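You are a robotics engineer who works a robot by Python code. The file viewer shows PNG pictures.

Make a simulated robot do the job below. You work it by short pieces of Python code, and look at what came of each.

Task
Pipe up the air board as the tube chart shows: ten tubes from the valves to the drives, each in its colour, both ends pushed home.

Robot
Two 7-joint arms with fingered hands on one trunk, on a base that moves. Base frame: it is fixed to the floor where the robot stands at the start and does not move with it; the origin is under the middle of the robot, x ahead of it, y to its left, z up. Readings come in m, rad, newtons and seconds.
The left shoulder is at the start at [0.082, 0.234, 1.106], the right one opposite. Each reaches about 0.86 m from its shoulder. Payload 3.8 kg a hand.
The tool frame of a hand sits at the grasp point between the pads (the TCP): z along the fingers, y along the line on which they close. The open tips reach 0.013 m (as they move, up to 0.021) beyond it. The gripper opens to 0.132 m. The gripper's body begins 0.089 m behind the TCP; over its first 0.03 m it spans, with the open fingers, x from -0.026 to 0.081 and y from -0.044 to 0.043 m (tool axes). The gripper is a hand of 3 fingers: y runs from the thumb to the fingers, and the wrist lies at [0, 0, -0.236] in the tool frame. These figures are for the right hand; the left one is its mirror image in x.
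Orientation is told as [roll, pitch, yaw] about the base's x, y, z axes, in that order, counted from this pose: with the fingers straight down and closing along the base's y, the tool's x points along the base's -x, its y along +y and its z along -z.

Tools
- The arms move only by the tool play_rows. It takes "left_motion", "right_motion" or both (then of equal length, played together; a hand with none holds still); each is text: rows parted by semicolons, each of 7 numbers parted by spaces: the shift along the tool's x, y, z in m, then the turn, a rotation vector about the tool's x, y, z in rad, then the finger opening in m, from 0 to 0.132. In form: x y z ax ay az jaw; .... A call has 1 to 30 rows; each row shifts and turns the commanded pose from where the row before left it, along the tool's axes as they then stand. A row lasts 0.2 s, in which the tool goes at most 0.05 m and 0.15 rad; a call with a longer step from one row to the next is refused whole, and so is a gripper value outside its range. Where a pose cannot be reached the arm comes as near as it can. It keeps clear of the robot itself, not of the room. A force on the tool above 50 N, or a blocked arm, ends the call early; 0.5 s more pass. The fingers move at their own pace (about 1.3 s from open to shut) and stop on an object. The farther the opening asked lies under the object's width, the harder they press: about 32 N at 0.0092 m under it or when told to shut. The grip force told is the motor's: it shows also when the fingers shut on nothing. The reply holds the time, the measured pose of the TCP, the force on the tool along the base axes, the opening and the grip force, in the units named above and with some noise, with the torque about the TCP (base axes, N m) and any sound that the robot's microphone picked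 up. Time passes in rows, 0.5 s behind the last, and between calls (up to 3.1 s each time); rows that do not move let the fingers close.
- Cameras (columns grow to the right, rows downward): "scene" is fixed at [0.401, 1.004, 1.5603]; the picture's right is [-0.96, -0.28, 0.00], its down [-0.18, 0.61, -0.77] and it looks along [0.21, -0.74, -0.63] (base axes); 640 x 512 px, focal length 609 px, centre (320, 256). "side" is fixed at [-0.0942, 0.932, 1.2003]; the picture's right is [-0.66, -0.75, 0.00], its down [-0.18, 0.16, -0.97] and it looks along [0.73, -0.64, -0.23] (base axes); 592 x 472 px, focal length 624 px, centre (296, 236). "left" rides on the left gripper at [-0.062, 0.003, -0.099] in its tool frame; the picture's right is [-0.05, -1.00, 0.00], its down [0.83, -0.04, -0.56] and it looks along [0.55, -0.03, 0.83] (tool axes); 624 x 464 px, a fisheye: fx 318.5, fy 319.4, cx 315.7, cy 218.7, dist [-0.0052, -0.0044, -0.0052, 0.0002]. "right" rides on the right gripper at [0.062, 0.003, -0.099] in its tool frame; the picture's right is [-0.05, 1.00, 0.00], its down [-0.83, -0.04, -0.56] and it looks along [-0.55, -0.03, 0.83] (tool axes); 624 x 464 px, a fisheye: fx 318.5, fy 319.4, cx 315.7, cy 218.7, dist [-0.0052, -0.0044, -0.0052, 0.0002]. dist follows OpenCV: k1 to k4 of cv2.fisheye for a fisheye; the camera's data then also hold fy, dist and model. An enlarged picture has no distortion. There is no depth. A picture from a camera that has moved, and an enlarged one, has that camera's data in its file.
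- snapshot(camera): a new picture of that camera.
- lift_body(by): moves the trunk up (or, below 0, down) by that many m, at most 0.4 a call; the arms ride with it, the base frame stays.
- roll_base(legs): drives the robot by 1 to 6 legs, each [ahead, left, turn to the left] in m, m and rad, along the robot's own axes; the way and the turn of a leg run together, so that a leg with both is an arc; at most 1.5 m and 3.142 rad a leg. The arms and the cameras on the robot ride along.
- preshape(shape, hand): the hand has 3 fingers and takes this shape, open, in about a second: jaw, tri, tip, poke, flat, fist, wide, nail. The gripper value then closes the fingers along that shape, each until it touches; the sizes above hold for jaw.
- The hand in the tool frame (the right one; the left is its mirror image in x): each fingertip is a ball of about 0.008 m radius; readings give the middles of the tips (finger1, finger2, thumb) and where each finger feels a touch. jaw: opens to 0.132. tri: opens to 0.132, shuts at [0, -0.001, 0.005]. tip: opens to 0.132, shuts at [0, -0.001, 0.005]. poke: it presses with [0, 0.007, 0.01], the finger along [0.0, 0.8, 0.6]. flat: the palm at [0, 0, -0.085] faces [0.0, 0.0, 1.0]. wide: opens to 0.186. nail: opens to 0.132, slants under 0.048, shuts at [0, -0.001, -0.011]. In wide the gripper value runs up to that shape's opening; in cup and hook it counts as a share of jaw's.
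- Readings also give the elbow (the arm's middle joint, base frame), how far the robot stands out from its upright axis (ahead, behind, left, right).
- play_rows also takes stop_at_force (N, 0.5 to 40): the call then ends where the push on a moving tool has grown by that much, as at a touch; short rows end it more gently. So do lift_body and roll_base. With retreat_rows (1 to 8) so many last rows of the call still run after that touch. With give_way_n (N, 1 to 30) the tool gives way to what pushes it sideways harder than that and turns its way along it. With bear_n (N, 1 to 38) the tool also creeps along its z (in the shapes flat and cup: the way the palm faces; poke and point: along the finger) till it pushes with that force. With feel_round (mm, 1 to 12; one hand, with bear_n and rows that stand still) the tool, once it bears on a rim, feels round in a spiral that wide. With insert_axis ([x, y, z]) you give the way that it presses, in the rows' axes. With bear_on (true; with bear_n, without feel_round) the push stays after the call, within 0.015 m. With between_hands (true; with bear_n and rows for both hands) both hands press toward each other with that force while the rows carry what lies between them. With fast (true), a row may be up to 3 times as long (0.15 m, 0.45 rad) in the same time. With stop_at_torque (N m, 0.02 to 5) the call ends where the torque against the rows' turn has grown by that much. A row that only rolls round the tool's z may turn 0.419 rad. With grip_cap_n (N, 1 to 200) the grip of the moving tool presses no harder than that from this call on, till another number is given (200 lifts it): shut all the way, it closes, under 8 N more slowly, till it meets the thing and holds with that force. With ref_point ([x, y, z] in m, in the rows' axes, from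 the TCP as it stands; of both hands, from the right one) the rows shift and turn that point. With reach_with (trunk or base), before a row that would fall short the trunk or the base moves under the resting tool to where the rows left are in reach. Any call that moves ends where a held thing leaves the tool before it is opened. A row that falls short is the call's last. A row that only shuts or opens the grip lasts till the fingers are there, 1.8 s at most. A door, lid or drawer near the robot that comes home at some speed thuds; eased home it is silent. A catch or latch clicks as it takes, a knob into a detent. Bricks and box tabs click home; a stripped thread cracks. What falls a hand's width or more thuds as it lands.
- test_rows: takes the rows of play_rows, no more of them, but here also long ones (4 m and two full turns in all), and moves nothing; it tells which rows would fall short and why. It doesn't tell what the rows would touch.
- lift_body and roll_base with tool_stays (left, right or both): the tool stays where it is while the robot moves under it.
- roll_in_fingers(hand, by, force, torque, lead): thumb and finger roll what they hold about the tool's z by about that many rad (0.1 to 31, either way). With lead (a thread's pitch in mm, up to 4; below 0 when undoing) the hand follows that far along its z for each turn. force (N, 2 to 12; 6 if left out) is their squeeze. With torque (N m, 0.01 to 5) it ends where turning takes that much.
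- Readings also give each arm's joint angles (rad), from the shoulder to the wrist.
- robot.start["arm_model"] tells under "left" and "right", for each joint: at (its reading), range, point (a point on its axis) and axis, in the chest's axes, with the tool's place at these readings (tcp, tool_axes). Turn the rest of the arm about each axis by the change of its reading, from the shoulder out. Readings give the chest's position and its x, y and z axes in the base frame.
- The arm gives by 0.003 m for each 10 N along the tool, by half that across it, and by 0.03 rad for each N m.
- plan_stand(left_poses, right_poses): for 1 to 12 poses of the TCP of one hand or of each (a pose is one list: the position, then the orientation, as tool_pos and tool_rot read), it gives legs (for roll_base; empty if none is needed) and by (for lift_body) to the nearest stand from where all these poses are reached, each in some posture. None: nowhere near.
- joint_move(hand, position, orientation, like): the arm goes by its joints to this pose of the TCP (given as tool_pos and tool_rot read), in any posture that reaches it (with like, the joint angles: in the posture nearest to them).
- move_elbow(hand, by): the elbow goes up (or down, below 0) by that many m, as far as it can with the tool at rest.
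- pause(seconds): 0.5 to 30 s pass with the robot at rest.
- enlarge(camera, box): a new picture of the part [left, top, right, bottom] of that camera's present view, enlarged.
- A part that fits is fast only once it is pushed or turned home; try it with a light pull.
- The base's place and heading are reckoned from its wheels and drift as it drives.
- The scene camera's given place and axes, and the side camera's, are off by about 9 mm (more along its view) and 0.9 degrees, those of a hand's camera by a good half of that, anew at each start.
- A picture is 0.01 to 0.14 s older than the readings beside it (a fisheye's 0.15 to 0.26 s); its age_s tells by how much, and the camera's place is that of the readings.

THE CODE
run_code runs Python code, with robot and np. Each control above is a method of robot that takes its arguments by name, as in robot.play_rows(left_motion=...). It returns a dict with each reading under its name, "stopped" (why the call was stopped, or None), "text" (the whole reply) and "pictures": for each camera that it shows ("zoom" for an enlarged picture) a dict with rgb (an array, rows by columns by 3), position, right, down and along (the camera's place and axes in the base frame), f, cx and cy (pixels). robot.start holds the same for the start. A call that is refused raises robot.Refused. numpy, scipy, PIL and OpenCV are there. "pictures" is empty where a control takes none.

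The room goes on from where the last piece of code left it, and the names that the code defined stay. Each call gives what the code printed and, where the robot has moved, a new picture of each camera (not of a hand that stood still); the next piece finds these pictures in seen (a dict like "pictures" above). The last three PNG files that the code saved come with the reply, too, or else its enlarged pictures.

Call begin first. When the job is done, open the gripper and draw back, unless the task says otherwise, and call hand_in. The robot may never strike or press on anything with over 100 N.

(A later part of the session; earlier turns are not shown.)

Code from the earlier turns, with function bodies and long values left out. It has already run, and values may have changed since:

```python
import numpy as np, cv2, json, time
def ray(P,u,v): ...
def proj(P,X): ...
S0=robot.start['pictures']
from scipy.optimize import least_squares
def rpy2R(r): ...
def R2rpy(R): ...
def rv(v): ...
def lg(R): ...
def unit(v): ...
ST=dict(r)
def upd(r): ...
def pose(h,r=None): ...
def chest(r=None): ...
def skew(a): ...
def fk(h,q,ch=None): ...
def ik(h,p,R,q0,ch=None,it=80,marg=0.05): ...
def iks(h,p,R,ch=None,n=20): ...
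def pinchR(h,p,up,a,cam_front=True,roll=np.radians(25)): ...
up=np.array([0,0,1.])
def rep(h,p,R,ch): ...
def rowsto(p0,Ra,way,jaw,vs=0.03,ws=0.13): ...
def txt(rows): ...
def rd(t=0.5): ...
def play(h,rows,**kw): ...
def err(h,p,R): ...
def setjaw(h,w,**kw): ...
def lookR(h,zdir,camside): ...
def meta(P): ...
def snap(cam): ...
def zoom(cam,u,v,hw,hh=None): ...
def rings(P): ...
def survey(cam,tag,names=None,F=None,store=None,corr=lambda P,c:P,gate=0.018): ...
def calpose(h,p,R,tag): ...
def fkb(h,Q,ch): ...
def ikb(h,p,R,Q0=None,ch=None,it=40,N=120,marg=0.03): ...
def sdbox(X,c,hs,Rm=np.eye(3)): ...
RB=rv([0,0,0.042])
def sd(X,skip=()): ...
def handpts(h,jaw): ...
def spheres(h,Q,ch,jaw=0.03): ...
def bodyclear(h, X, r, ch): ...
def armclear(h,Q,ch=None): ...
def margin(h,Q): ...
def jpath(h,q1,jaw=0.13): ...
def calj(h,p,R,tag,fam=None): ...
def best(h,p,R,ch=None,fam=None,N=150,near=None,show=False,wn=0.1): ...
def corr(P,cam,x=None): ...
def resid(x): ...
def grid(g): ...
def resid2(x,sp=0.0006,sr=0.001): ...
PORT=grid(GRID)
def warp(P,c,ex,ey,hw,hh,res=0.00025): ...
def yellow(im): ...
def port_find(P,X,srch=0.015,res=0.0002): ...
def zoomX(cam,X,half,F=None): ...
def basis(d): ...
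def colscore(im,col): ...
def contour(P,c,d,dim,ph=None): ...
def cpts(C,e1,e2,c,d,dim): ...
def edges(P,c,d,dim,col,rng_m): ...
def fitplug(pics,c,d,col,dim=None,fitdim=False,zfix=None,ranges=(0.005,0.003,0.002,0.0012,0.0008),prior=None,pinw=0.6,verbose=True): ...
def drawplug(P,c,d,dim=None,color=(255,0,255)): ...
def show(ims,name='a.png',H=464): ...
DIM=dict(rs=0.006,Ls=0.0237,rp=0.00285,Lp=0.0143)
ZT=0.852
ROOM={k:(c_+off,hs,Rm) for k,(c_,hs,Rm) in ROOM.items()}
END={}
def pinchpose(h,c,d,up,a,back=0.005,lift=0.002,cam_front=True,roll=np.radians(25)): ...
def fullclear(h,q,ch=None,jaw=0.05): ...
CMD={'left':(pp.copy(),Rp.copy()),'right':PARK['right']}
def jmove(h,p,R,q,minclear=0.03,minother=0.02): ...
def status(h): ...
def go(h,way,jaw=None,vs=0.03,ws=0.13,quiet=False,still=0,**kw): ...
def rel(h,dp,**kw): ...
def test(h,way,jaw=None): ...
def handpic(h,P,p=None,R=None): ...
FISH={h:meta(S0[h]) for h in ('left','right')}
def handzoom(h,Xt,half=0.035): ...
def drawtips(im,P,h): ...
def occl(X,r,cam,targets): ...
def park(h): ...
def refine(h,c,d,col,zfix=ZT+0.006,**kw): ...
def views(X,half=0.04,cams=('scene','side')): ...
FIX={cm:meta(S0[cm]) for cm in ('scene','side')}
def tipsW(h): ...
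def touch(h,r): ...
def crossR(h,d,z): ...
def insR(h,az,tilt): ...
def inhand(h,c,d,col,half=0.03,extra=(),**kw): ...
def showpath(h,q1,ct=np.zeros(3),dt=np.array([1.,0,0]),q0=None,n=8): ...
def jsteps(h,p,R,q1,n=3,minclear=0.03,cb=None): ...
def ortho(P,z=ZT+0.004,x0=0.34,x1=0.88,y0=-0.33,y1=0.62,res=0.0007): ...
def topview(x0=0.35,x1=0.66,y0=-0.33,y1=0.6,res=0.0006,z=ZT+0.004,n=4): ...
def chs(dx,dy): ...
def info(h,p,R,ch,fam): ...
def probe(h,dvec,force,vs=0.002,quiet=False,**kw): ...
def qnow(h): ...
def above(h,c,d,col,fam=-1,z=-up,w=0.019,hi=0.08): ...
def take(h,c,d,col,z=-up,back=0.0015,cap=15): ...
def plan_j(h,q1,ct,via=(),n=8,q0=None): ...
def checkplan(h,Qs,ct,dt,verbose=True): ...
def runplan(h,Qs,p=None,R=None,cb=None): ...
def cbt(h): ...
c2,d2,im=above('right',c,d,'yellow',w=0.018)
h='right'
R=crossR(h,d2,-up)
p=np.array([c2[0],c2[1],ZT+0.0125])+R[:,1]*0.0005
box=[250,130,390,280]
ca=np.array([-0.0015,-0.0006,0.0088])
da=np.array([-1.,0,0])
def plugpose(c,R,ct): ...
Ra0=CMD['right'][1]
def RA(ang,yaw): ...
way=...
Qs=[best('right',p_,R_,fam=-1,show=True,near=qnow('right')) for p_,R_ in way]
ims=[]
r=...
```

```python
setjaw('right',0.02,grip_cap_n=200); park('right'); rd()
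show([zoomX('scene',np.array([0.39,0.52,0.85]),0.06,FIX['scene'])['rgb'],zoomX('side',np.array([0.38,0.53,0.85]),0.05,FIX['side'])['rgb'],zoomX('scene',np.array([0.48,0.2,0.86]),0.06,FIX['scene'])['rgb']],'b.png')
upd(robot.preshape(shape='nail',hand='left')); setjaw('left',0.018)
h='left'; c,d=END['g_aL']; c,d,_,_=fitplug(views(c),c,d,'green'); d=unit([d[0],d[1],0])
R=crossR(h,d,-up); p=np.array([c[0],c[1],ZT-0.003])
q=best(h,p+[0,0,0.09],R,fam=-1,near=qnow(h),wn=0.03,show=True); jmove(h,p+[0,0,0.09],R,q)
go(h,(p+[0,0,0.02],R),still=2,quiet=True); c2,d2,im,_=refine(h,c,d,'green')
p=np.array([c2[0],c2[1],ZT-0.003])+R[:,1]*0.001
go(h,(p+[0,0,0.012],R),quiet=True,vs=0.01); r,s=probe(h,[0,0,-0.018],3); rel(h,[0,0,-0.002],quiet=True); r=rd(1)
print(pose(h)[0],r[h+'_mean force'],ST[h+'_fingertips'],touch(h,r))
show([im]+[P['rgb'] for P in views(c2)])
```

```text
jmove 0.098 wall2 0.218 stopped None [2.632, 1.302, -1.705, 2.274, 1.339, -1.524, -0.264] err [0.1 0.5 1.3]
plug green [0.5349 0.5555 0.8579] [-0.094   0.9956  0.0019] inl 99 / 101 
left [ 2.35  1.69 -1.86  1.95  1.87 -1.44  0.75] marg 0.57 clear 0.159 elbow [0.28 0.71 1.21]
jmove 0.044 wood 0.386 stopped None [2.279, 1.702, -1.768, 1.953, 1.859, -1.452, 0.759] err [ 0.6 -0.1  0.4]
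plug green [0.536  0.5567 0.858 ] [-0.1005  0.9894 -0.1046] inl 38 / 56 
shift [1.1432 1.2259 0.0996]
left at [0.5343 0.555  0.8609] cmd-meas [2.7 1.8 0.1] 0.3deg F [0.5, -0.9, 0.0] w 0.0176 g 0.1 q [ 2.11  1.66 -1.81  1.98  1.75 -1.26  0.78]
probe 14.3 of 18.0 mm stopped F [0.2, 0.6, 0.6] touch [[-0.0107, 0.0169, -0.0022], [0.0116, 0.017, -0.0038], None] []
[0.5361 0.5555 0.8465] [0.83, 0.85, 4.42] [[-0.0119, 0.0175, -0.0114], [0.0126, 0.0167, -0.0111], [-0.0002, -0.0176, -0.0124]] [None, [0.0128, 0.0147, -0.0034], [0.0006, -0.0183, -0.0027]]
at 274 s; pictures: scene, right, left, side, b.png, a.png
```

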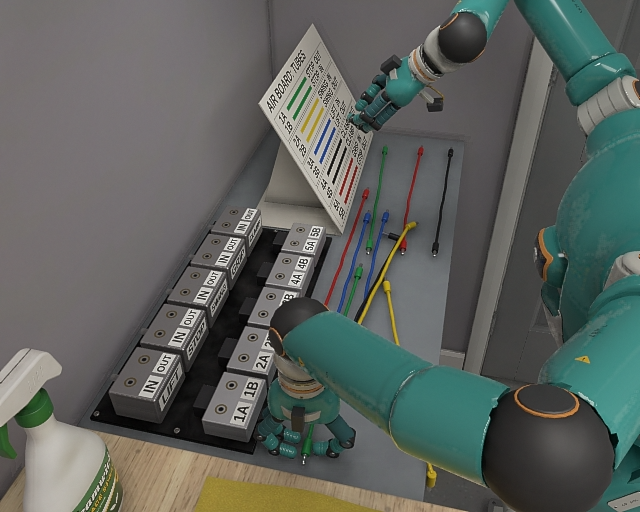

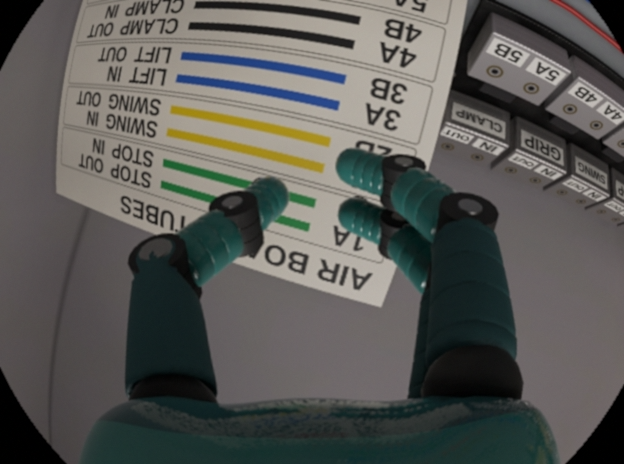

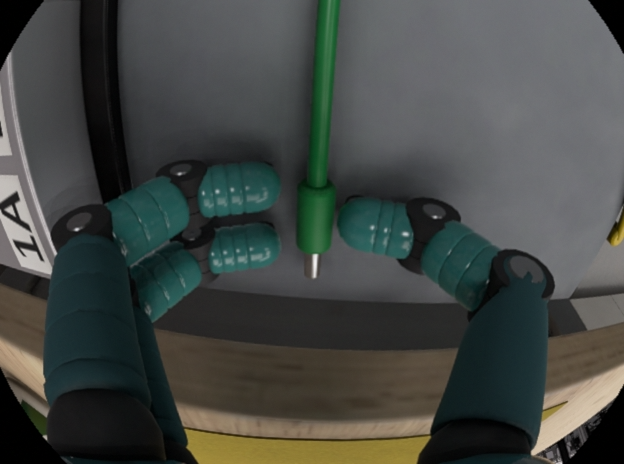

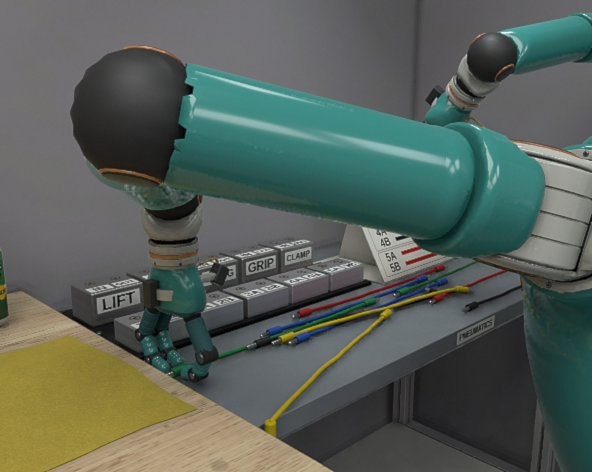

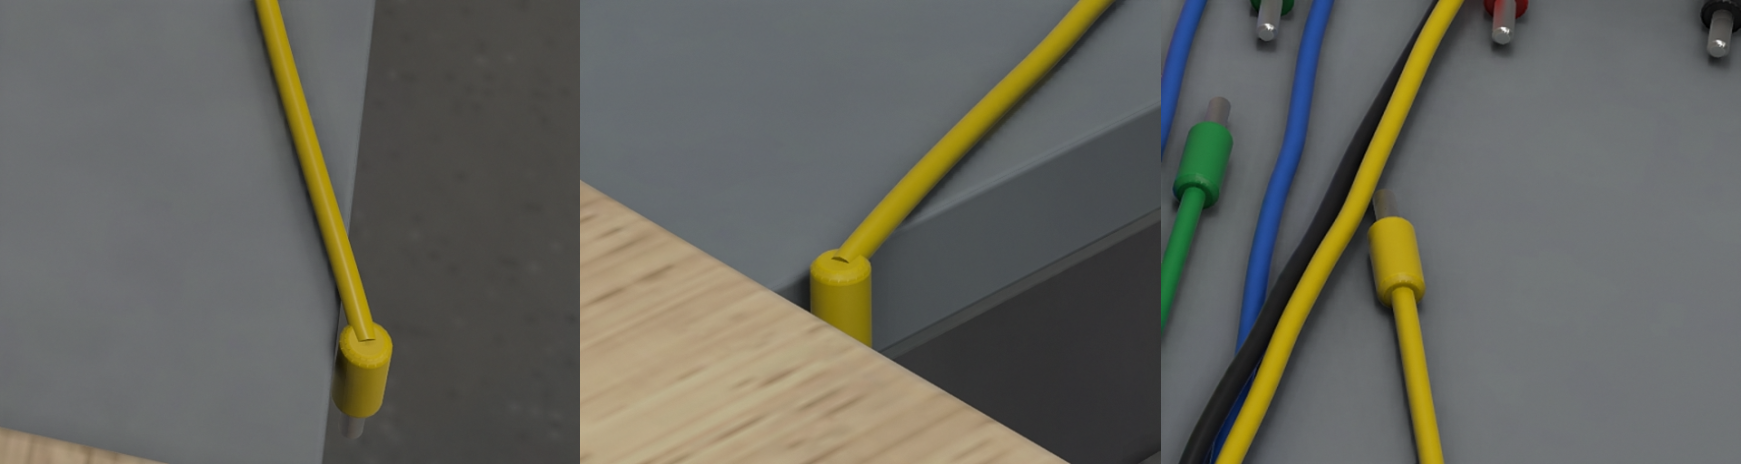

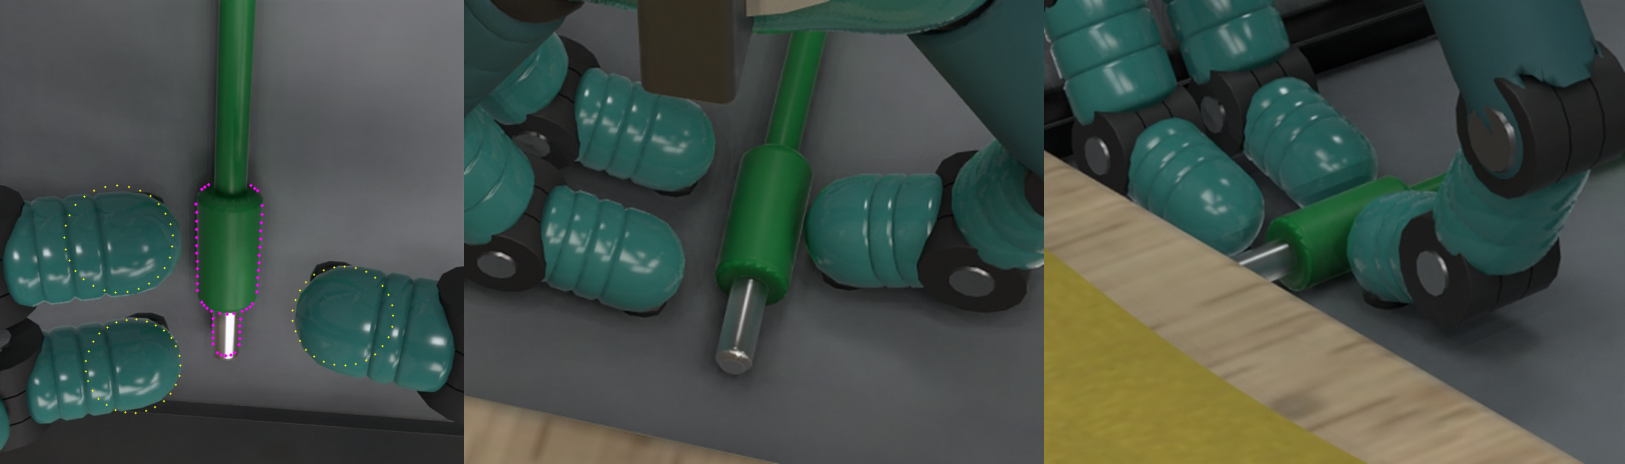

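```python
setjaw(h,0.0,grip_cap_n=5); r=rd(); print('closed',ST[h+'_grip_width'],r[h+'_mean force'],ST[h+'_fingertips'],touch(h,r))
rel(h,[0,0,0.012],vs=0.004,quiet=True); r=setjaw(h,0.0,grip_cap_n=15); r=rd()
box=[250,140,390,290]; ims=[]
def look(h,c0,d0,col,**kw):
    P=robot.enlarge(camera=h,box=box)['pictures']['zoom']; Pt=handpic(h,P); ims.append(P['rgb'])
    print(ST[h+'_grip_width'],ST[h+'_grasp_force'],np.round(np.array([t if t else [np.nan]*3 for t in ST.get(h+'_touch') or [None]*3])*1e3,1).tolist(),np.round(np.array(ST[h+'_fingertips'])*1e3,1).tolist())
    return fitplug([Pt],c0,d0,col,ranges=(0.003,0.002,0.001,0.0008),**kw)[:2]
ch_,dh=look(h,[0,-0.001,-0.009],[1,0,0],'green')
R0_=CMD[h][1]; c0=CMD[h][0]+R0_@ch_
for k,(ang,dy,dz) in enumerate([(0,0,0.025),(-15,-0.005,0.025),(-30,-0.015,0.025),(-42,-0.025,0.03)]):
    r=go(h,plugpose(c0+[0,dy,dz],rv([np.radians(ang),0,0])@R0_,ch_),vs=0.008,ws=0.06,still=2)
    if r['stopped']: break
    look(h,ch_,dh,'green')
show(ims,H=400)
```

```text
closed 0.0102 [0.85, 0.07, 2.86] [[-0.012, 0.0116, -0.0106], [0.0122, 0.0121, -0.0114], [-0.0004, -0.0128, -0.013]] [[-0.0112, 0.008, -0.0083], [0.0104, 0.0089, -0.0079], [-0.0001, -0.0067, -0.0096]]
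0.0079 15.4 [[-10.5, 5.0, -10.0], [10.3, 5.9, -11.2], [0.4, -5.1, -10.5]] [[-12.6, 11.2, -10.5], [12.6, 10.5, -10.8], [0.1, -12.2, -12.8]]
plug green [ 0.001  -0.0012 -0.0088] [ 0.9992  0.0023 -0.0407] inl 40 / 43 
left at [0.5366 0.5565 0.8817] cmd-meas [0.4 0.3 0. ] 0.4deg F [0.0, 0.0, -1.0] w 0.0079 g 14.9 q [ 2.13  1.68 -1.77  1.97  1.78 -1.32  0.78]
0.0079 14.9 [[-11.1, 6.4, -10.5], [11.1, 5.5, -10.4], [0.0, -6.1, -10.2]] [[-12.6, 11.2, -10.5], [12.6, 10.5, -10.8], [0.1, -12.2, -12.8]]
plug green [ 0.0011 -0.0013 -0.0086] [ 0.9981 -0.0051 -0.0608] inl 40 / 44 
left at [0.5377 0.5497 0.8823] cmd-meas [-0.7 -0.2 -0.1] 0.3deg F [0.8, 0.2, -1.1] w 0.0079 g 15.0 q [ 2.05  1.75 -1.74  1.88  2.02 -1.2   0.53]
0.0079 15.0 [[-11.1, 6.6, -9.5], [10.9, 5.8, -11.2], [0.5, -5.6, -11.0]] [[-12.6, 11.2, -10.5], [12.6, 10.5, -10.8], [0.1, -12.2, -12.8]]
plug green [ 0.0015 -0.0013 -0.0075] [ 0.9737  0.0127 -0.2276] inl 41 / 48 
left at [0.5374 0.5386 0.8844] cmd-meas [-0.4 -1.1 -1.1] 0.3deg F [0.4, 0.4, -0.3] w 0.0079 g 14.9 q [ 1.95  1.78 -1.73  1.79  2.33 -1.12  0.26]
0.0079 14.9 [[-10.1, 6.4, -10.5], [10.6, 5.6, -10.6], [0.4, -5.3, -11.0]] [[-12.6, 11.2, -10.5], [12.6, 10.5, -10.8], [0.1, -12.2, -12.8]]
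plug green [ 0.0009 -0.0012 -0.0088] [ 0.9983  0.0062 -0.0587] inl 39 / 46 
left at [0.5381 0.5264 0.8887] cmd-meas [-1.1 -0.3  0.8] 0.1deg F [0.6, 0.4, -0.4] w 0.0079 g 15.0 q [ 1.86  1.78 -1.72  1.71  2.59 -1.12  0.04]
0.0079 15.0 [[-10.6, 6.0, -9.8], [11.4, 5.9, -11.3], [-0.4, -6.5, -11.2]] [[-12.6, 11.2, -10.5], [12.6, 10.5, -10.8], [0.1, -12.2, -12.8]]
plug green [ 0.0011 -0.0013 -0.0084] [ 0.9974  0.0149 -0.0706] inl 42 / 46
at 284 s; pictures: scene, left, side, a.png
```

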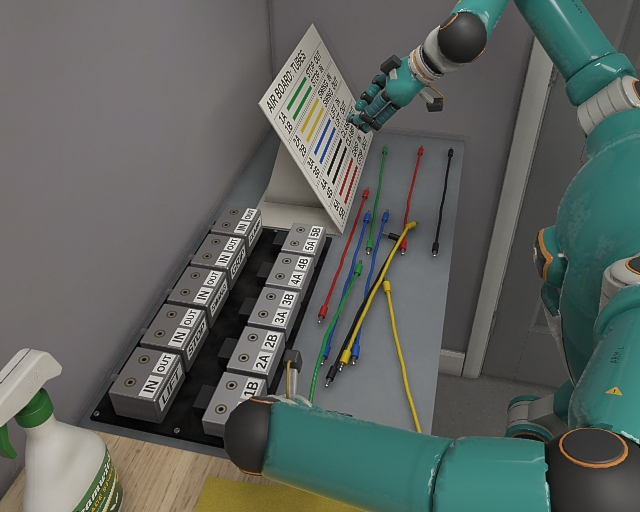

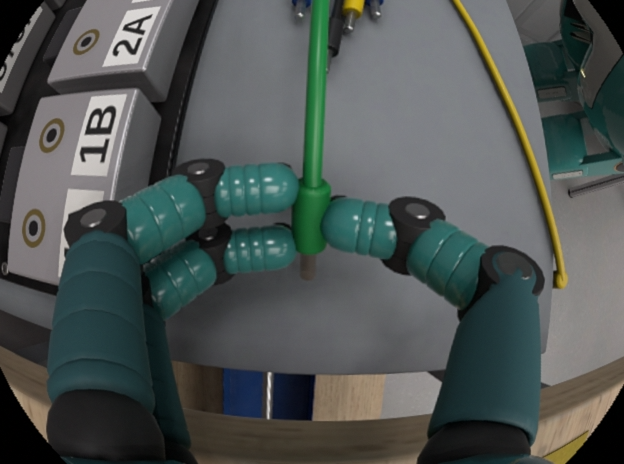

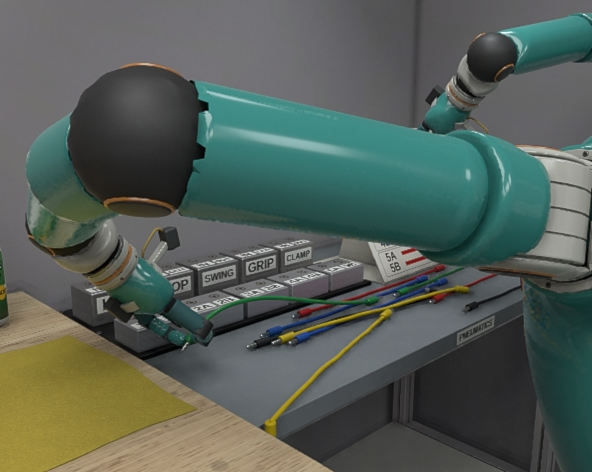

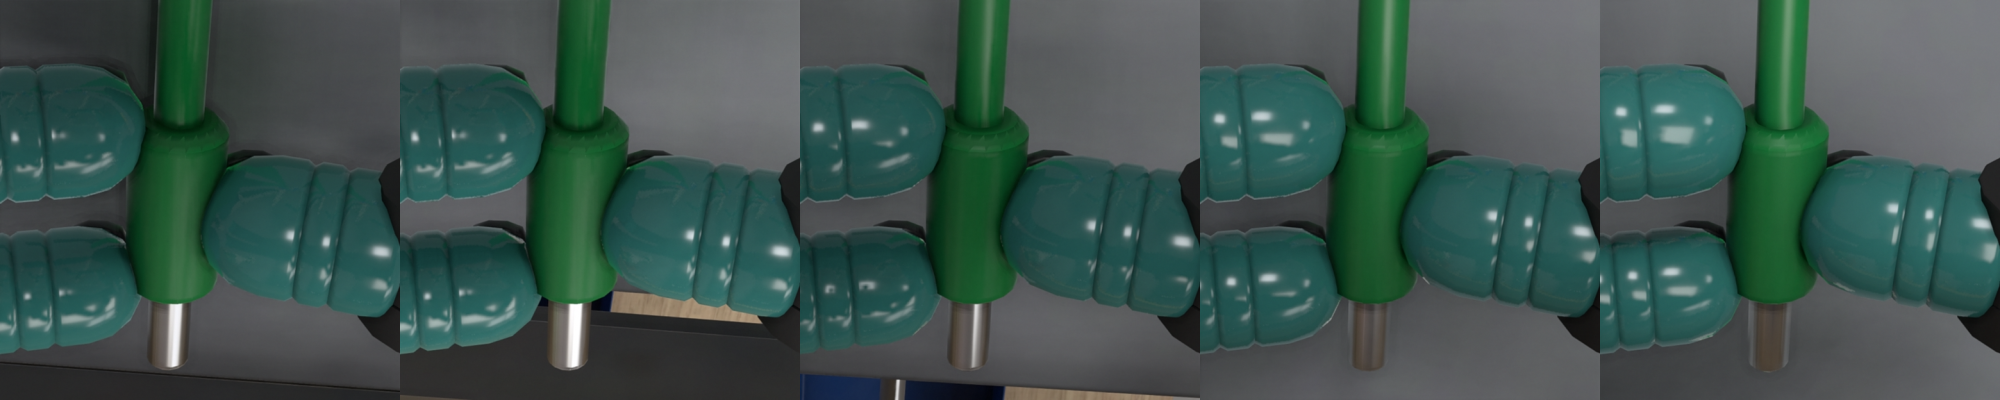

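```python
def handpts(h,jaw):
    cs=1 if h=='right' else -1; w=jaw/2
    L=[(0,0,-0.236,0.042),(0,0,-0.19,0.035),(0,0.012,-0.15,0.03),(0,-0.012,-0.15,0.03),(0,0.016,-0.115,0.028),(0,-0.016,-0.115,0.028),(cs*0.066,0.003,-0.112,0.024),(cs*0.055,0,-0.14,0.012),(cs*0.04,0,-0.125,0.012),(-cs*0.032,0,-0.135,0.02)]
    for x,sy in[(0.012,1),(-0.012,1),(0,-1)]:
        if ST[h+'_shape']=='nail' and jaw<0.045: L+=[(x,sy*(0.0085+w),-0.0113,0.008),(x,sy*(0.034+w*0.85),-0.018,0.0105),(x,sy*(0.05+w*0.5),-0.047,0.012),(x,sy*(0.04+w*0.25),-0.075,0.012)]
        else: L+=[(x,sy*(0.0085+w),0.005,0.008),(x,sy*(0.026+w*0.7),-0.013,0.011),(x,sy*(0.038+w*0.45),-0.043,0.013),(x,sy*(0.033+w*0.2),-0.07,0.013)]
    return np.array(L)
ch_=np.array([0.001,-0.0013,-0.0086]); dh=unit([1,0.006,-0.05])
for az in (-5,0,5,10):
  for tl in (5,9):
    Ri=insR('left',az,tl); qf=best('left',PORT['1A']+[0,0,0.022]-Ri@ch_,Ri,fam=1,show=True)
    if qf is not None:
        X,r,nh=spheres('left',qf[None],chest(),0.012); dd,ww=sd(X[0],skip=('valves',)); dd=dd-r; print(az,tl,'min',round(dd.min(),3),list(ROOM)[ww[dd.argmin()]],dd.argmin())
Ri=insR('left',0,7); qf=best('left',PORT['1A']+[0,0,0.022]-Ri@ch_,Ri,fam=1)
pi_=PORT['1A']+[-0.005,0,0.065]-Ri@ch_
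q=best('left',pi_,Ri,fam=1,show=True,near=qf,wn=0.2)
Qs=plan_j('left',q,ch_,via=[(0.58,0.50,0.95)],n=10); checkplan('left',Qs,ch_,dh)
```

```text
left [ 0.7   1.62 -0.77  2.17  2.52  0.82  0.53] marg 0.34 clear 0.004 elbow [0.24 0.75 1.07]
-5 5 min -0.002 wood 12
left [ 1.92  1.69 -2.15  2.2   2.49  0.94  0.8 ] marg 0.31 clear 0.014 elbow [0.28 0.73 1.15]
-5 9 min -0.002 wood 12
left [ 1.88  1.62 -2.14  2.21  2.52  1.15  0.8 ] marg 0.30 clear 0.021 elbow [0.3  0.72 1.15]
0 5 min 0.001 wood 12
left [ 1.88  1.66 -2.08  2.24  2.61  1.06  0.72] marg 0.25 clear 0.029 elbow [0.29 0.73 1.15]
0 9 min 0.001 wood 12
left [ 2.04  1.52 -2.33  2.23  2.63  1.3   0.82] marg 0.23 clear 0.036 elbow [0.33 0.7  1.16]
5 5 min 0.004 wood 12
left [ 2.09  1.56 -2.33  2.25  2.71  1.22  0.77] marg 0.16 clear 0.046 elbow [0.32 0.71 1.17]
5 9 min 0.004 wood 12
left [ 1.87  1.52 -2.09  2.25  2.72  1.38  0.71] marg 0.14 clear 0.041 elbow [0.33 0.71 1.14]
10 5 min 0.008 wood 12
left [ 1.88  1.56 -2.05  2.27  2.81  1.31  0.65] marg 0.05 clear 0.051 elbow [0.32 0.71 1.14]
10 9 min 0.008 wood 12
left [ 1.91  1.76 -2.01  2.31  2.67  1.01  0.64] marg 0.19 clear 0.054 elbow [0.27 0.73 1.16]
[ 1.88  1.86 -1.74  1.83  2.61 -0.93  0.1 ] [0.546 0.527 0.905] pin [-0.15  0.73 -0.66] z [ 0.16 -0.68 -0.71] clr 0.017 valves other 0.438
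[ 1.9   1.94 -1.76  1.95  2.62 -0.73  0.16] [0.554 0.52  0.917] pin [-0.2   0.68 -0.71] z [ 0.32 -0.67 -0.67] clr 0.022 valves other 0.442
[ 1.92  1.99 -1.79  2.06  2.62 -0.52  0.22] [0.563 0.513 0.928] pin [-0.24  0.61 -0.75] z [ 0.47 -0.64 -0.61] clr 0.026 valves other 0.444
[ 1.92  2.03 -1.82  2.16  2.63 -0.31  0.28] [0.571 0.507 0.939] pin [-0.27  0.53 -0.81] z [ 0.6  -0.6  -0.53] clr 0.032 valves other 0.430
[ 1.93  2.04 -1.84  2.25  2.63 -0.09  0.34] [0.58 0.5  0.95] pin [-0.28  0.43 -0.86] z [ 0.71 -0.55 -0.45] clr 0.041 valves other 0.415
[ 1.92  2.03 -1.88  2.29  2.64  0.14  0.4 ] [0.594 0.51  0.951] pin [-0.31  0.33 -0.89] z [ 0.81 -0.45 -0.39] clr 0.046 valves other 0.415
[ 1.92  1.99 -1.92  2.32  2.64  0.37  0.46] [0.609 0.52  0.953] pin [-0.3   0.23 -0.92] z [ 0.88 -0.34 -0.32] clr 0.044 valves other 0.417
[ 1.91  1.93 -1.95  2.34  2.65  0.59  0.52] [0.623 0.531 0.954] pin [-0.28  0.14 -0.95] z [ 0.94 -0.23 -0.26] clr 0.042 wood other 0.418
[ 1.91  1.85 -1.99  2.33  2.66  0.8   0.58] [0.637 0.541 0.956] pin [-0.23  0.07 -0.97] z [ 0.97 -0.11 -0.19] clr 0.036 wood other 0.421
[ 1.91  1.76 -2.01  2.31  2.67  1.01  0.64] [0.651 0.551 0.957] pin [-0.17  0.01 -0.99] z [ 0.99 -0.   -0.12] clr 0.031 wood other 0.425
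at 284 s; pictures: none, as the robot has not moved
```

```python
# fit the wood edge as a 3D line from scene and side pictures
def edgepts(P,cols):
    im=cv2.GaussianBlur(P['rgb'],(0,0),1).astype(float); w=(im[...,0]-im[...,2])>25; out=[]
    for u,v0,v1 in cols:
        k=np.where(w[v0:v1,u])[0]
        if len(k): out.append((u+0.5,v0+k[0]))
    return out
Sc=corr(S0['scene'],'scene'); Sd=corr(S0['side'],'side')
e1=edgepts(Sc,[(u,425+int((u-98)*0.2)-6,511) for u in range(110,420,20)]); e2=edgepts(Sd,[(u,int(291+(u-20)*0.587)-10,471) for u in (30,50,70,90,110,130,150,215,235,255,275,295)])
def f(x):
    a=np.array([0.6,x[0],x[1]]); dd=unit([np.cos(x[2]),np.sin(x[2]),0]); o=[]
    for P,E in ((Sc,e1),(Sd,e2)):
        for u,v in E:
            oo,d_=ray(P,u,v); o.append((oo-a)@unit(np.cross(d_,dd))*1e3)
    return o
s=least_squares(f,[0.62,0.91,0.04],loss='soft_l1'); print(s.x,np.round(s.fun,1))
Ri=insR('left',3,6); p_=PORT['1A']+[0,0,0.02]-Ri@ch_; H=handpts('left',0.012); print(np.c_[p_+H[:,:3]@Ri.T,H[:,3]][10:])
```

```text
[0.6236 0.8999 0.0379] [ 0.3 -0.5 -0.1  0.3 -0.5 -0.1  0.3 -0.5 -0.1  0.3  0.6 -0.1  0.3 -0.5 -0.1  0.3 -0.8 -0.1  0.5  1.   0.5  0.1 -0.4  0.1 -0.2 -0.6 -0.2  0.2]
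[[0.6517 0.5665 0.9012 0.008 ]
 [0.6438 0.5907 0.9019 0.0105]
 [0.6143 0.6031 0.905  0.012 ]
 [0.5871 0.5901 0.9079 0.012 ]
 [0.6542 0.5666 0.9251 0.008 ]
 [0.6463 0.5908 0.9258 0.0105]
 [0.6168 0.6032 0.9288 0.012 ]
 [0.5896 0.5903 0.9318 0.012 ]
 [0.6545 0.5376 0.9132 0.008 ]
 [0.6491 0.5127 0.9139 0.0105]
 [0.6211 0.4973 0.9169 0.012 ]
 [0.5927 0.5073 0.9198 0.012 ]]
at 284 s; pictures: none, as the robot has not moved
```

```python
ROOM['wood']=(np.array([0.6,0.6236,0.7])+RB@np.array([-0.07,0.4,0]),np.array([0.34,0.4,0.201]),RB)
qf=best('left',PORT['1A']+[0,0,0.022]-Ri@ch_,Ri,fam=1,show=True)
pi_=PORT['1A']+[-0.003,0,0.055]-Ri@ch_
q=best('left',pi_,Ri,fam=1,show=True,near=qf,wn=0.2)
Qs=plan_j('left',q,ch_,via=[(0.58,0.50,0.95)],n=10); print(checkplan('left',Qs,ch_,dh,verbose=False))
ok=runplan('left',Qs,pi_,Ri,cb=cbt('left')); rd(1)
if ok:
    ch_,dh,ims=inhand('left',ch_,dh,'green',extra=('scene','side'),ranges=(0.003,0.002,0.001,0.0008)); show(ims)
```

```text
left [ 1.95  1.59 -2.2   2.23  2.6   1.21  0.77] marg 0.26 clear 0.043 elbow [0.31 0.72 1.15]
left [ 2.    1.68 -2.15  2.29  2.67  1.14  0.69] marg 0.19 clear 0.062 elbow [0.29 0.73 1.16]
(np.float64(0.016747635003470037), np.float64(0.4135842093477222))
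0 0.0065 [[-10.8, 5.0, -10.5], [10.9, 5.2, -11.1], [0.4, -7.0, -9.5]]
1 0.0065 [[-11.0, 4.8, -10.0], [10.9, 4.8, -11.0], [-1.0, -6.9, -10.2]]
2 0.0064 [[-10.7, 5.3, -9.0], [11.3, 5.1, -9.8], [0.0, -6.4, -9.7]]
3 0.0062 [[-11.5, 5.5, -9.7], [11.5, 5.8, -9.6], [-0.8, -6.2, -8.8]]
4 0.0061 [[-10.7, 4.0, -9.2], [11.1, 5.1, -9.7], [-1.4, -7.0, -7.8]]
5 0.0056 [[-10.3, 5.2, -8.0], [11.4, 6.5, -9.2], [-2.3, -6.1, -7.6]]
6 0.0056 [[-11.1, 5.1, -7.9], [11.3, 6.1, -8.1], [-1.6, -6.6, -7.8]]
7 0.0056 [[-11.4, 5.2, -7.2], [10.6, 6.0, -8.7], [-2.4, -5.9, -7.0]]
8 0.0056 [[-11.4, 5.0, -7.1], [10.6, 5.4, -8.3], [-1.7, -6.2, -7.2]]
9 0.0056 [[-11.0, 4.8, -6.8], [11.0, 5.4, -8.5], [-1.9, -6.0, -6.8]]
left at [0.6625 0.5525 0.9457] cmd-meas [-0.5  0.2  1.3] 0.3deg F [0.0, -0.7, 0.3] w 0.0056 g 15.3 q [ 2.01  1.69 -2.15  2.3   2.67  1.14  0.68]
plug green [-0.0002 -0.0015 -0.008 ] [ 0.9985  0.03   -0.0467] inl 52 / 69
at 296 s; pictures: scene, left, side, a.png
```

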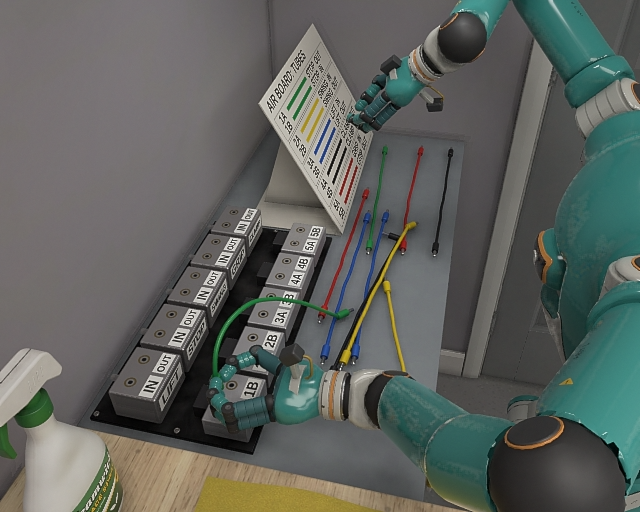

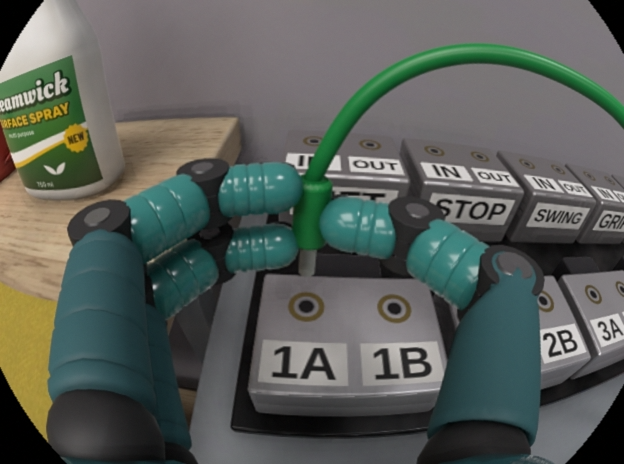

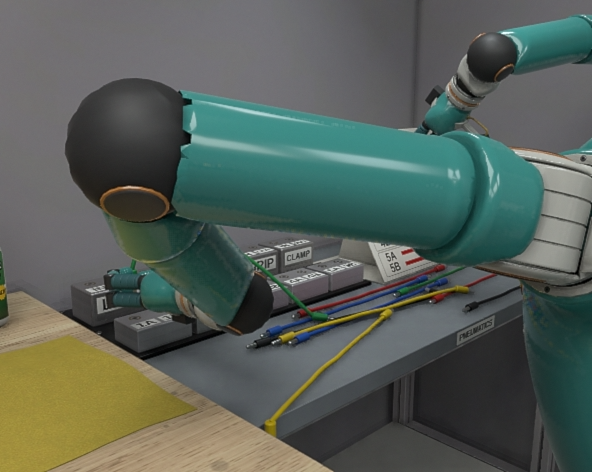

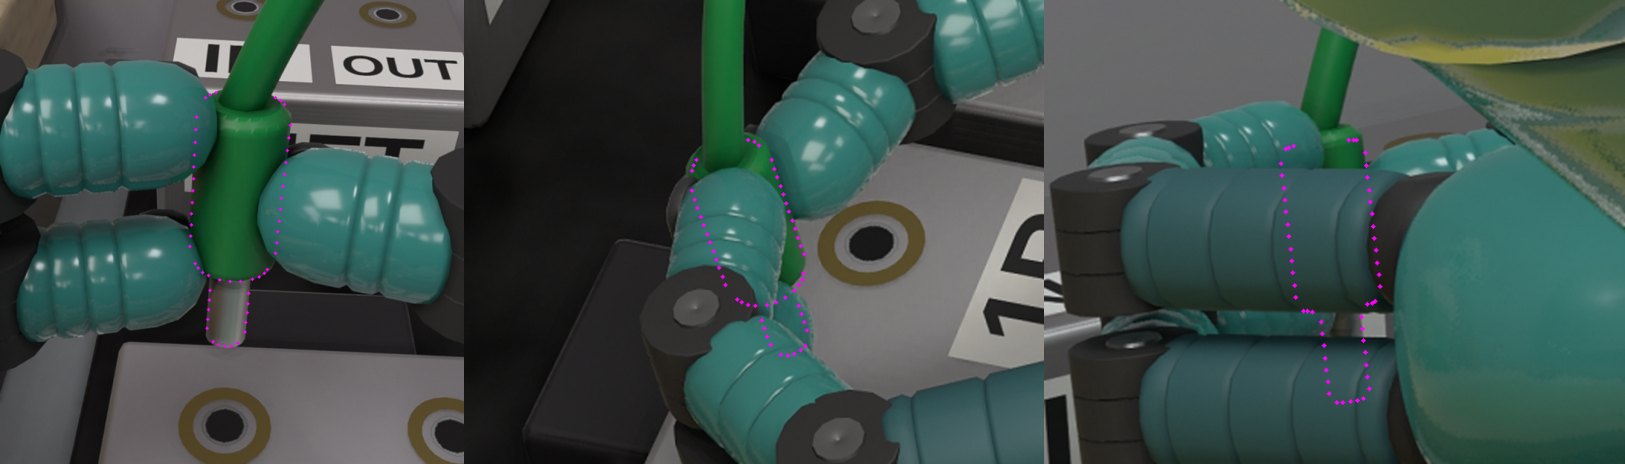

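```python
def locate(h,ports,p=None,R=None,srch=0.007,verbose=True):
    """true tool pose from rings seen by the hand camera"""
    if p is None: p,R=pose(h)
    F=handpic(h,FISH[h],p,R); ob=[]; pics=[]
    for k in ports:
        X=PORT[k]; u,v=proj(F,X)
        if not(20<u<604 and 20<v<444): continue
        P=None
        for Q in pics:
            uu,vv=proj(handpic(h,Q,p,R),X)
            if 70<uu<554 and 70<vv<554: P=Q
        if P is None: P=zoom(h,u,v,75); pics.append(P)
        Pw=handpic(h,P,p,R); Xf,cc=port_find(Pw,X,srch)
        if cc>0.62: ob.append((k,P,proj(Pw,Xf),cc))
    def f(x):
        o=[]
        for k,P,uv,cc in ob:
            Pw=handpic(h,P,p+x[:3],rv(x[3:])@R); o.append((proj(Pw,PORT[k])-uv)/P['f']*((PORT[k]-Pw['position'])@Pw['along'])/0.00015)
        return np.concatenate(o+[x/np.array([0.0015,0.0015,0.001,0.003,0.003,0.003])])
    if not ob: print('no rings'); return p,R
    s=least_squares(f,np.zeros(6),loss='soft_l1',x_scale=0.001)
    if verbose: print('locate',[(k,round(cc,2)) for k,_,_,cc in ob],'dp',np.round(s.x[:3]*1e3,1),'dr',np.round(np.degrees(s.x[3:]),2),'res',np.round(np.abs(s.fun[:-6]).max()*0.15,2))
    return p+s.x[:3],rv(s.x[3:])@R
TIP=DIM['Ls']/2+DIM['Lp']
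pt,Rt=locate('left',['1A','1B','2A','2B','LIFT_IN','LIFT_OUT','STOP_IN','STOP_OUT'])
ch_,dh,ims=inhand('left',ch_,dh,'green',ranges=(0.002,0.001,0.0008))
tip=pt+Rt@(ch_+TIP*dh); print('tip-port',(tip-PORT['1A'])*1e3,'dir',Rt@dh)
rel('left',PORT['1A']+[0,0,0.004]-tip,vs=0.008,still=2)
pt,Rt=locate('left',['1A','1B','2A','2B','LIFT_IN','LIFT_OUT','STOP_IN','STOP_OUT'])
ch_,dh,ims=inhand('left',ch_,dh,'green',ranges=(0.002,0.001,0.0008))
tip=pt+Rt@(ch_+TIP*dh); print('tip-port',(tip-PORT['1A'])*1e3,'dir',Rt@dh,touch('left',ST))
show(ims+[P['rgb'] for P in views(PORT['1A']+[0,0,0.012],0.035)])
```

```text
locate [('1A', 0.9), ('1B', 0.9), ('2B', 0.68), ('LIFT_IN', 0.71), ('LIFT_OUT', 0.9), ('STOP_IN', 0.9), ('STOP_OUT', 0.9)] dp [-0.6  0.6  2.6] dr [0.06 0.02 0.2 ] res 0.16
plug green [ 0.0005 -0.0015 -0.0068] [ 0.9973  0.0324 -0.0664] inl 39 / 43 
tip-port [-5.6902  0.5293 30.6547] dir [-0.1714  0.024  -0.9849]
left at [0.6681 0.5519 0.9212] cmd-meas [-0.4  0.2 -0.9] 0.2deg F [0.7, 0.6, 0.3] w 0.0056 g 15.0 q [ 1.9   1.58 -2.15  2.22  2.61  1.2   0.76]
locate [('1A', 0.82), ('1B', 0.71), ('2B', 0.95), ('LIFT_IN', 0.92), ('LIFT_OUT', 0.92), ('STOP_IN', 0.91), ('STOP_OUT', 0.9)] dp [0.2 0.3 0.3] dr [ 0.04 -0.14  0.13] res 0.32
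plug green [ 0.0005 -0.0014 -0.0067] [ 0.9971  0.0274 -0.0707] inl 36 / 44 
tip-port [ 0.7689 -0.0497  4.0081] dir [-0.1734  0.0179 -0.9847] [[-0.0105, 0.0056, -0.0067], [0.0107, 0.006, -0.0095], [-0.0022, -0.0052, -0.0068]]
at 298 s; pictures: scene, left, side, a.png
```

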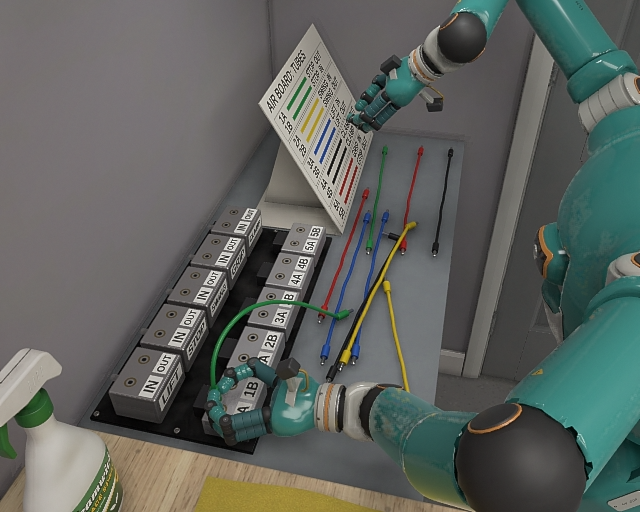

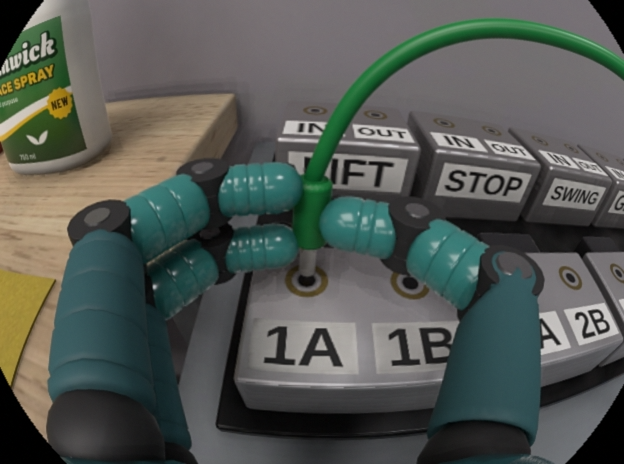

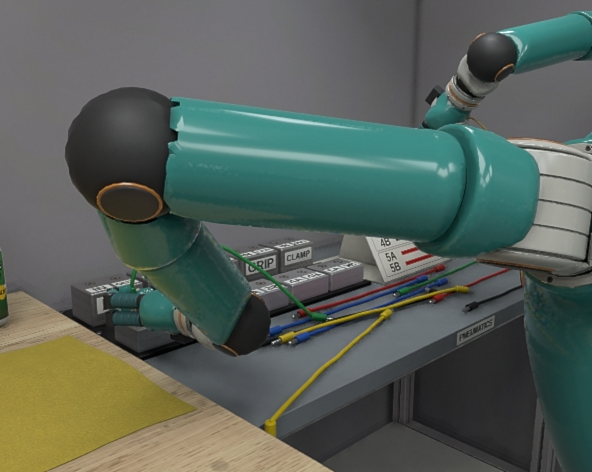

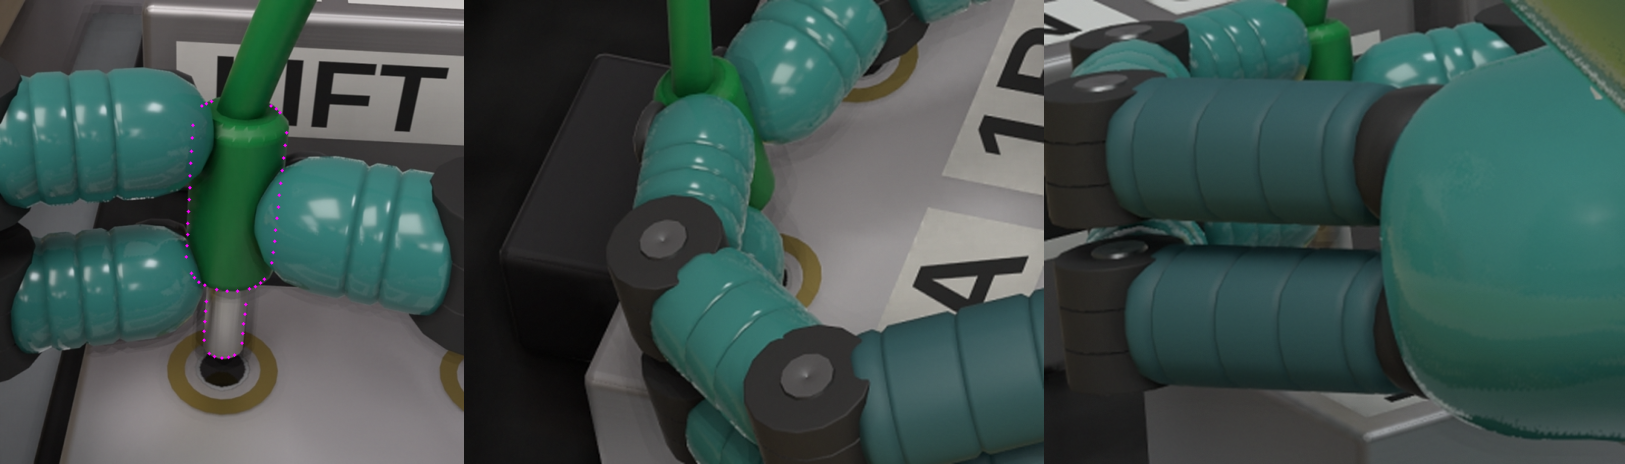

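```python
def turn_about(h,Xt,w,**kw):
    p,R=CMD[h]; R2=rv(w)@R; return go(h,(p+R@Xt-R2@Xt,R2),**kw)
turn_about('left',ch_+TIP*dh,np.radians(-5)*np.cross(up,CMD['left'][1][:,2]),ws=0.04,still=2)
pt,Rt=locate('left',['1A','1B','2B','LIFT_IN','LIFT_OUT','STOP_IN','STOP_OUT'])
ch_,dh,ims=inhand('left',ch_,dh,'green',ranges=(0.002,0.001,0.0008))
tip=pt+Rt@(ch_+TIP*dh); print('tip-port',(tip-PORT['1A'])*1e3,'dir',Rt@dh)
e=PORT['1A']-tip; rel('left',[e[0],e[1],0],quiet=True); r0=rd(1); F0=np.array(r0['left_mean force']); print(F0)
r,s=probe('left',[0,0,-0.014],3,vs=0.001); r=rd(1); print(np.array(r['left_mean force'])-F0,touch('left',r))
c3,d3,ims2=inhand('left',ch_,dh,'green',ranges=(0.002,0.001,0.0008))
show(ims+ims2+[P['rgb'] for P in views(PORT['1A']+[0,0,0.012],0.035,('scene',))])
```

```text
left at [0.6654 0.5518 0.9214] cmd-meas [ 0.   0.2 -0.2] 0.1deg F [1.3, 0.3, -0.4] w 0.0056 g 15.0 q [ 1.83  1.56 -2.11  2.21  2.52  1.29  0.79]
locate [('1A', 0.83), ('1B', 0.66), ('2B', 0.96), ('LIFT_IN', 0.68), ('LIFT_OUT', 0.92), ('STOP_IN', 0.91), ('STOP_OUT', 0.91)] dp [ 0.4  0.1 -0.6] dr [-0.15  0.49  0.08] res 0.08
plug green [ 0.0006 -0.0014 -0.0064] [ 0.9963  0.0223 -0.0831] inl 33 / 44 
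tip-port [ 0.2245 -0.3936  2.4493] dir [-0.1093  0.0153 -0.9939]
[ 0.09 -0.13 -0.51]
probe 9.6 of 14.0 mm stopped F [0.9, -0.2, 0.8] touch [[-0.0107, 0.0043, -0.0064], [0.0099, 0.0051, -0.0091], [-0.0019, -0.0075, -0.0082]] []
[-0.44 -0.45  0.32] [[-0.0115, 0.0044, -0.0068], [0.0097, 0.0048, -0.009], [-0.0021, -0.0073, -0.0075]]
plug green [ 0.0001 -0.0019 -0.0065] [ 0.9987  0.0214 -0.0453] inl 37 / 42
at 305 s; pictures: scene, left, side, a.png
```

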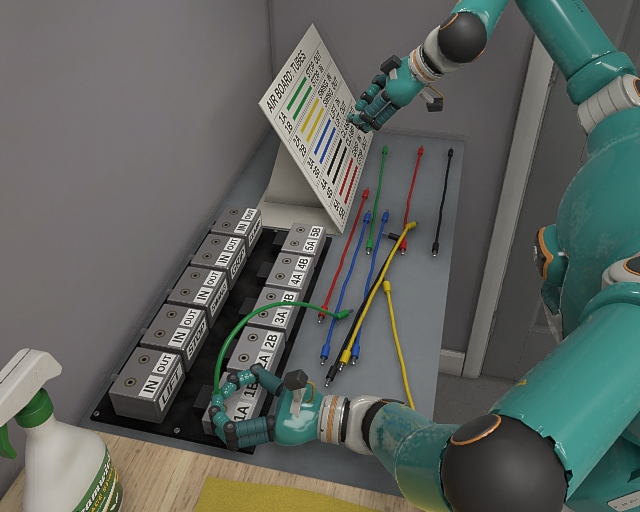

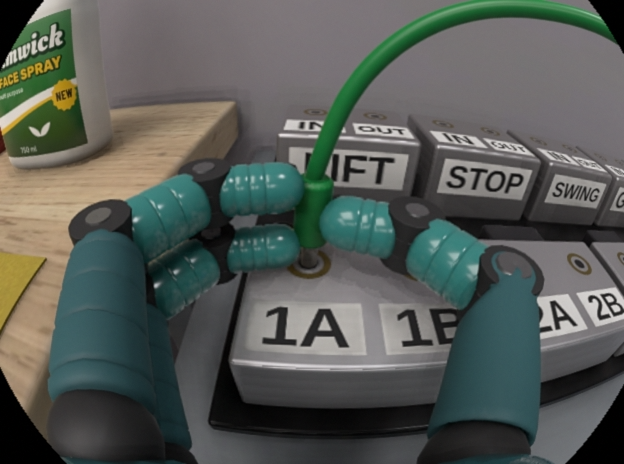

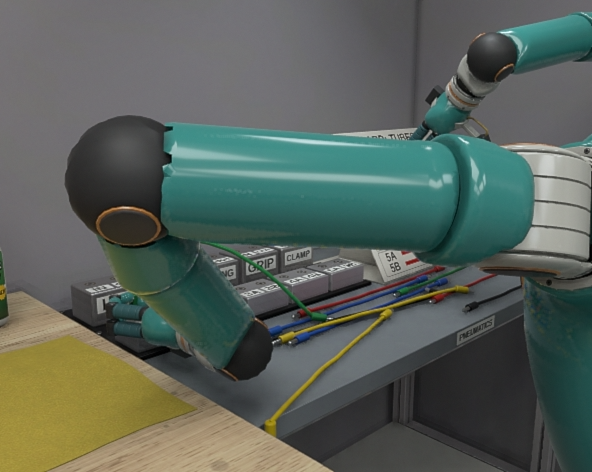

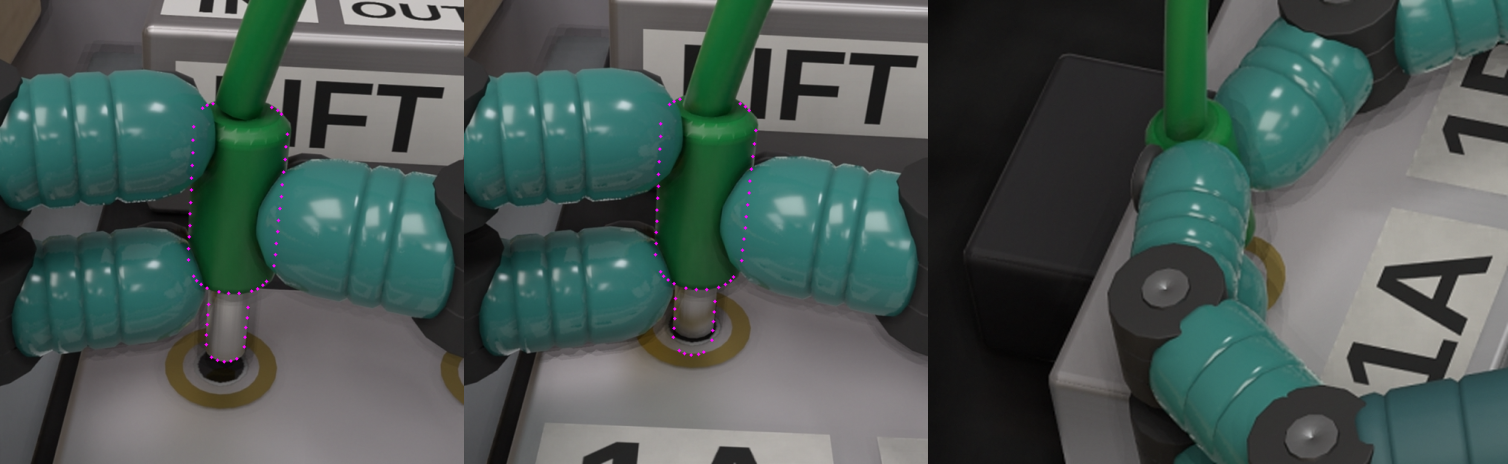

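```python
def depth(h,port,col,ports,ct,dt):
    pt,Rt=locate(h,ports,verbose=False)
    c,d,ims=inhand(h,ct,dt,col,ranges=(0.002,0.001,0.0008),verbose=False,pinw=0.15)
    tip=pt+Rt@(c+TIP*d); print('  tip-port',np.round((tip-PORT[port])*1e3,1),'dir',np.round(Rt@d,2),'inhand',np.round(c*1e3,1),'tcp z %.4f'%pt[2]); return c,d,ims[0]
PS=['2B','LIFT_OUT','STOP_IN','STOP_OUT']; ims=[]
c3,d3,im=depth('left','1A','green',PS,c3,d3); ims.append(im)
for k in range(4):
    r=rel('left',[0,0,-0.001],quiet=True); r=rd(0.7); F=np.array(r['left_mean force'])-F0
    print(k,'F',F,np.round(np.array([t if t else [np.nan]*3 for t in touch('left',r)])*1e3,1).tolist())
    c3,d3,im=depth('left','1A','green',PS,c3,d3); ims.append(im)
    if F[2]>7: break
show(ims,H=400)
```

```text
tip-port [ 1.1 -0.3 -4.7] dir [-0.04  0.01 -1.  ] inhand [-0.3 -1.9 -7.2] tcp z 0.9129
0 F [-0.22 -0.23  0.  ] [[-10.9, 4.1, -6.9], [9.4, 5.2, -9.7], [-0.8, -7.1, -8.4]]
  tip-port [ 1.3 -0.5 -4.7] dir [-0.02 -0.   -1.  ] inhand [-0.2 -1.8 -7.1] tcp z 0.9130
1 F [-0.12  0.44  2.97] [[-10.6, 4.5, -7.1], [9.4, 5.6, -9.3], [-1.0, -7.0, -8.4]]
  tip-port [ 1.2 -0.4 -4.7] dir [-0.04  0.01 -1.  ] inhand [-0.3 -1.8 -7.1] tcp z 0.9129
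2 F [-0.38  0.35  4.57] [[-10.6, 3.6, -6.5], [10.7, 5.2, -9.0], [-0.9, -6.2, -7.6]]
  tip-port [ 1.6 -0.2 -4.8] dir [-0.01  0.01 -1.  ] inhand [-0.7 -1.8 -7.5] tcp z 0.9124
3 F [-1.14 -0.02  5.45] [[-9.9, 3.8, -8.0], [10.6, 5.8, -8.4], [-0.6, -5.9, -7.8]]
  tip-port [ 1.7 -0.5 -5.4] dir [ 0.01  0.02 -1.  ] inhand [-1.3 -1.5 -8. ] tcp z 0.9112
at 309 s; pictures: scene, side, a.png
```

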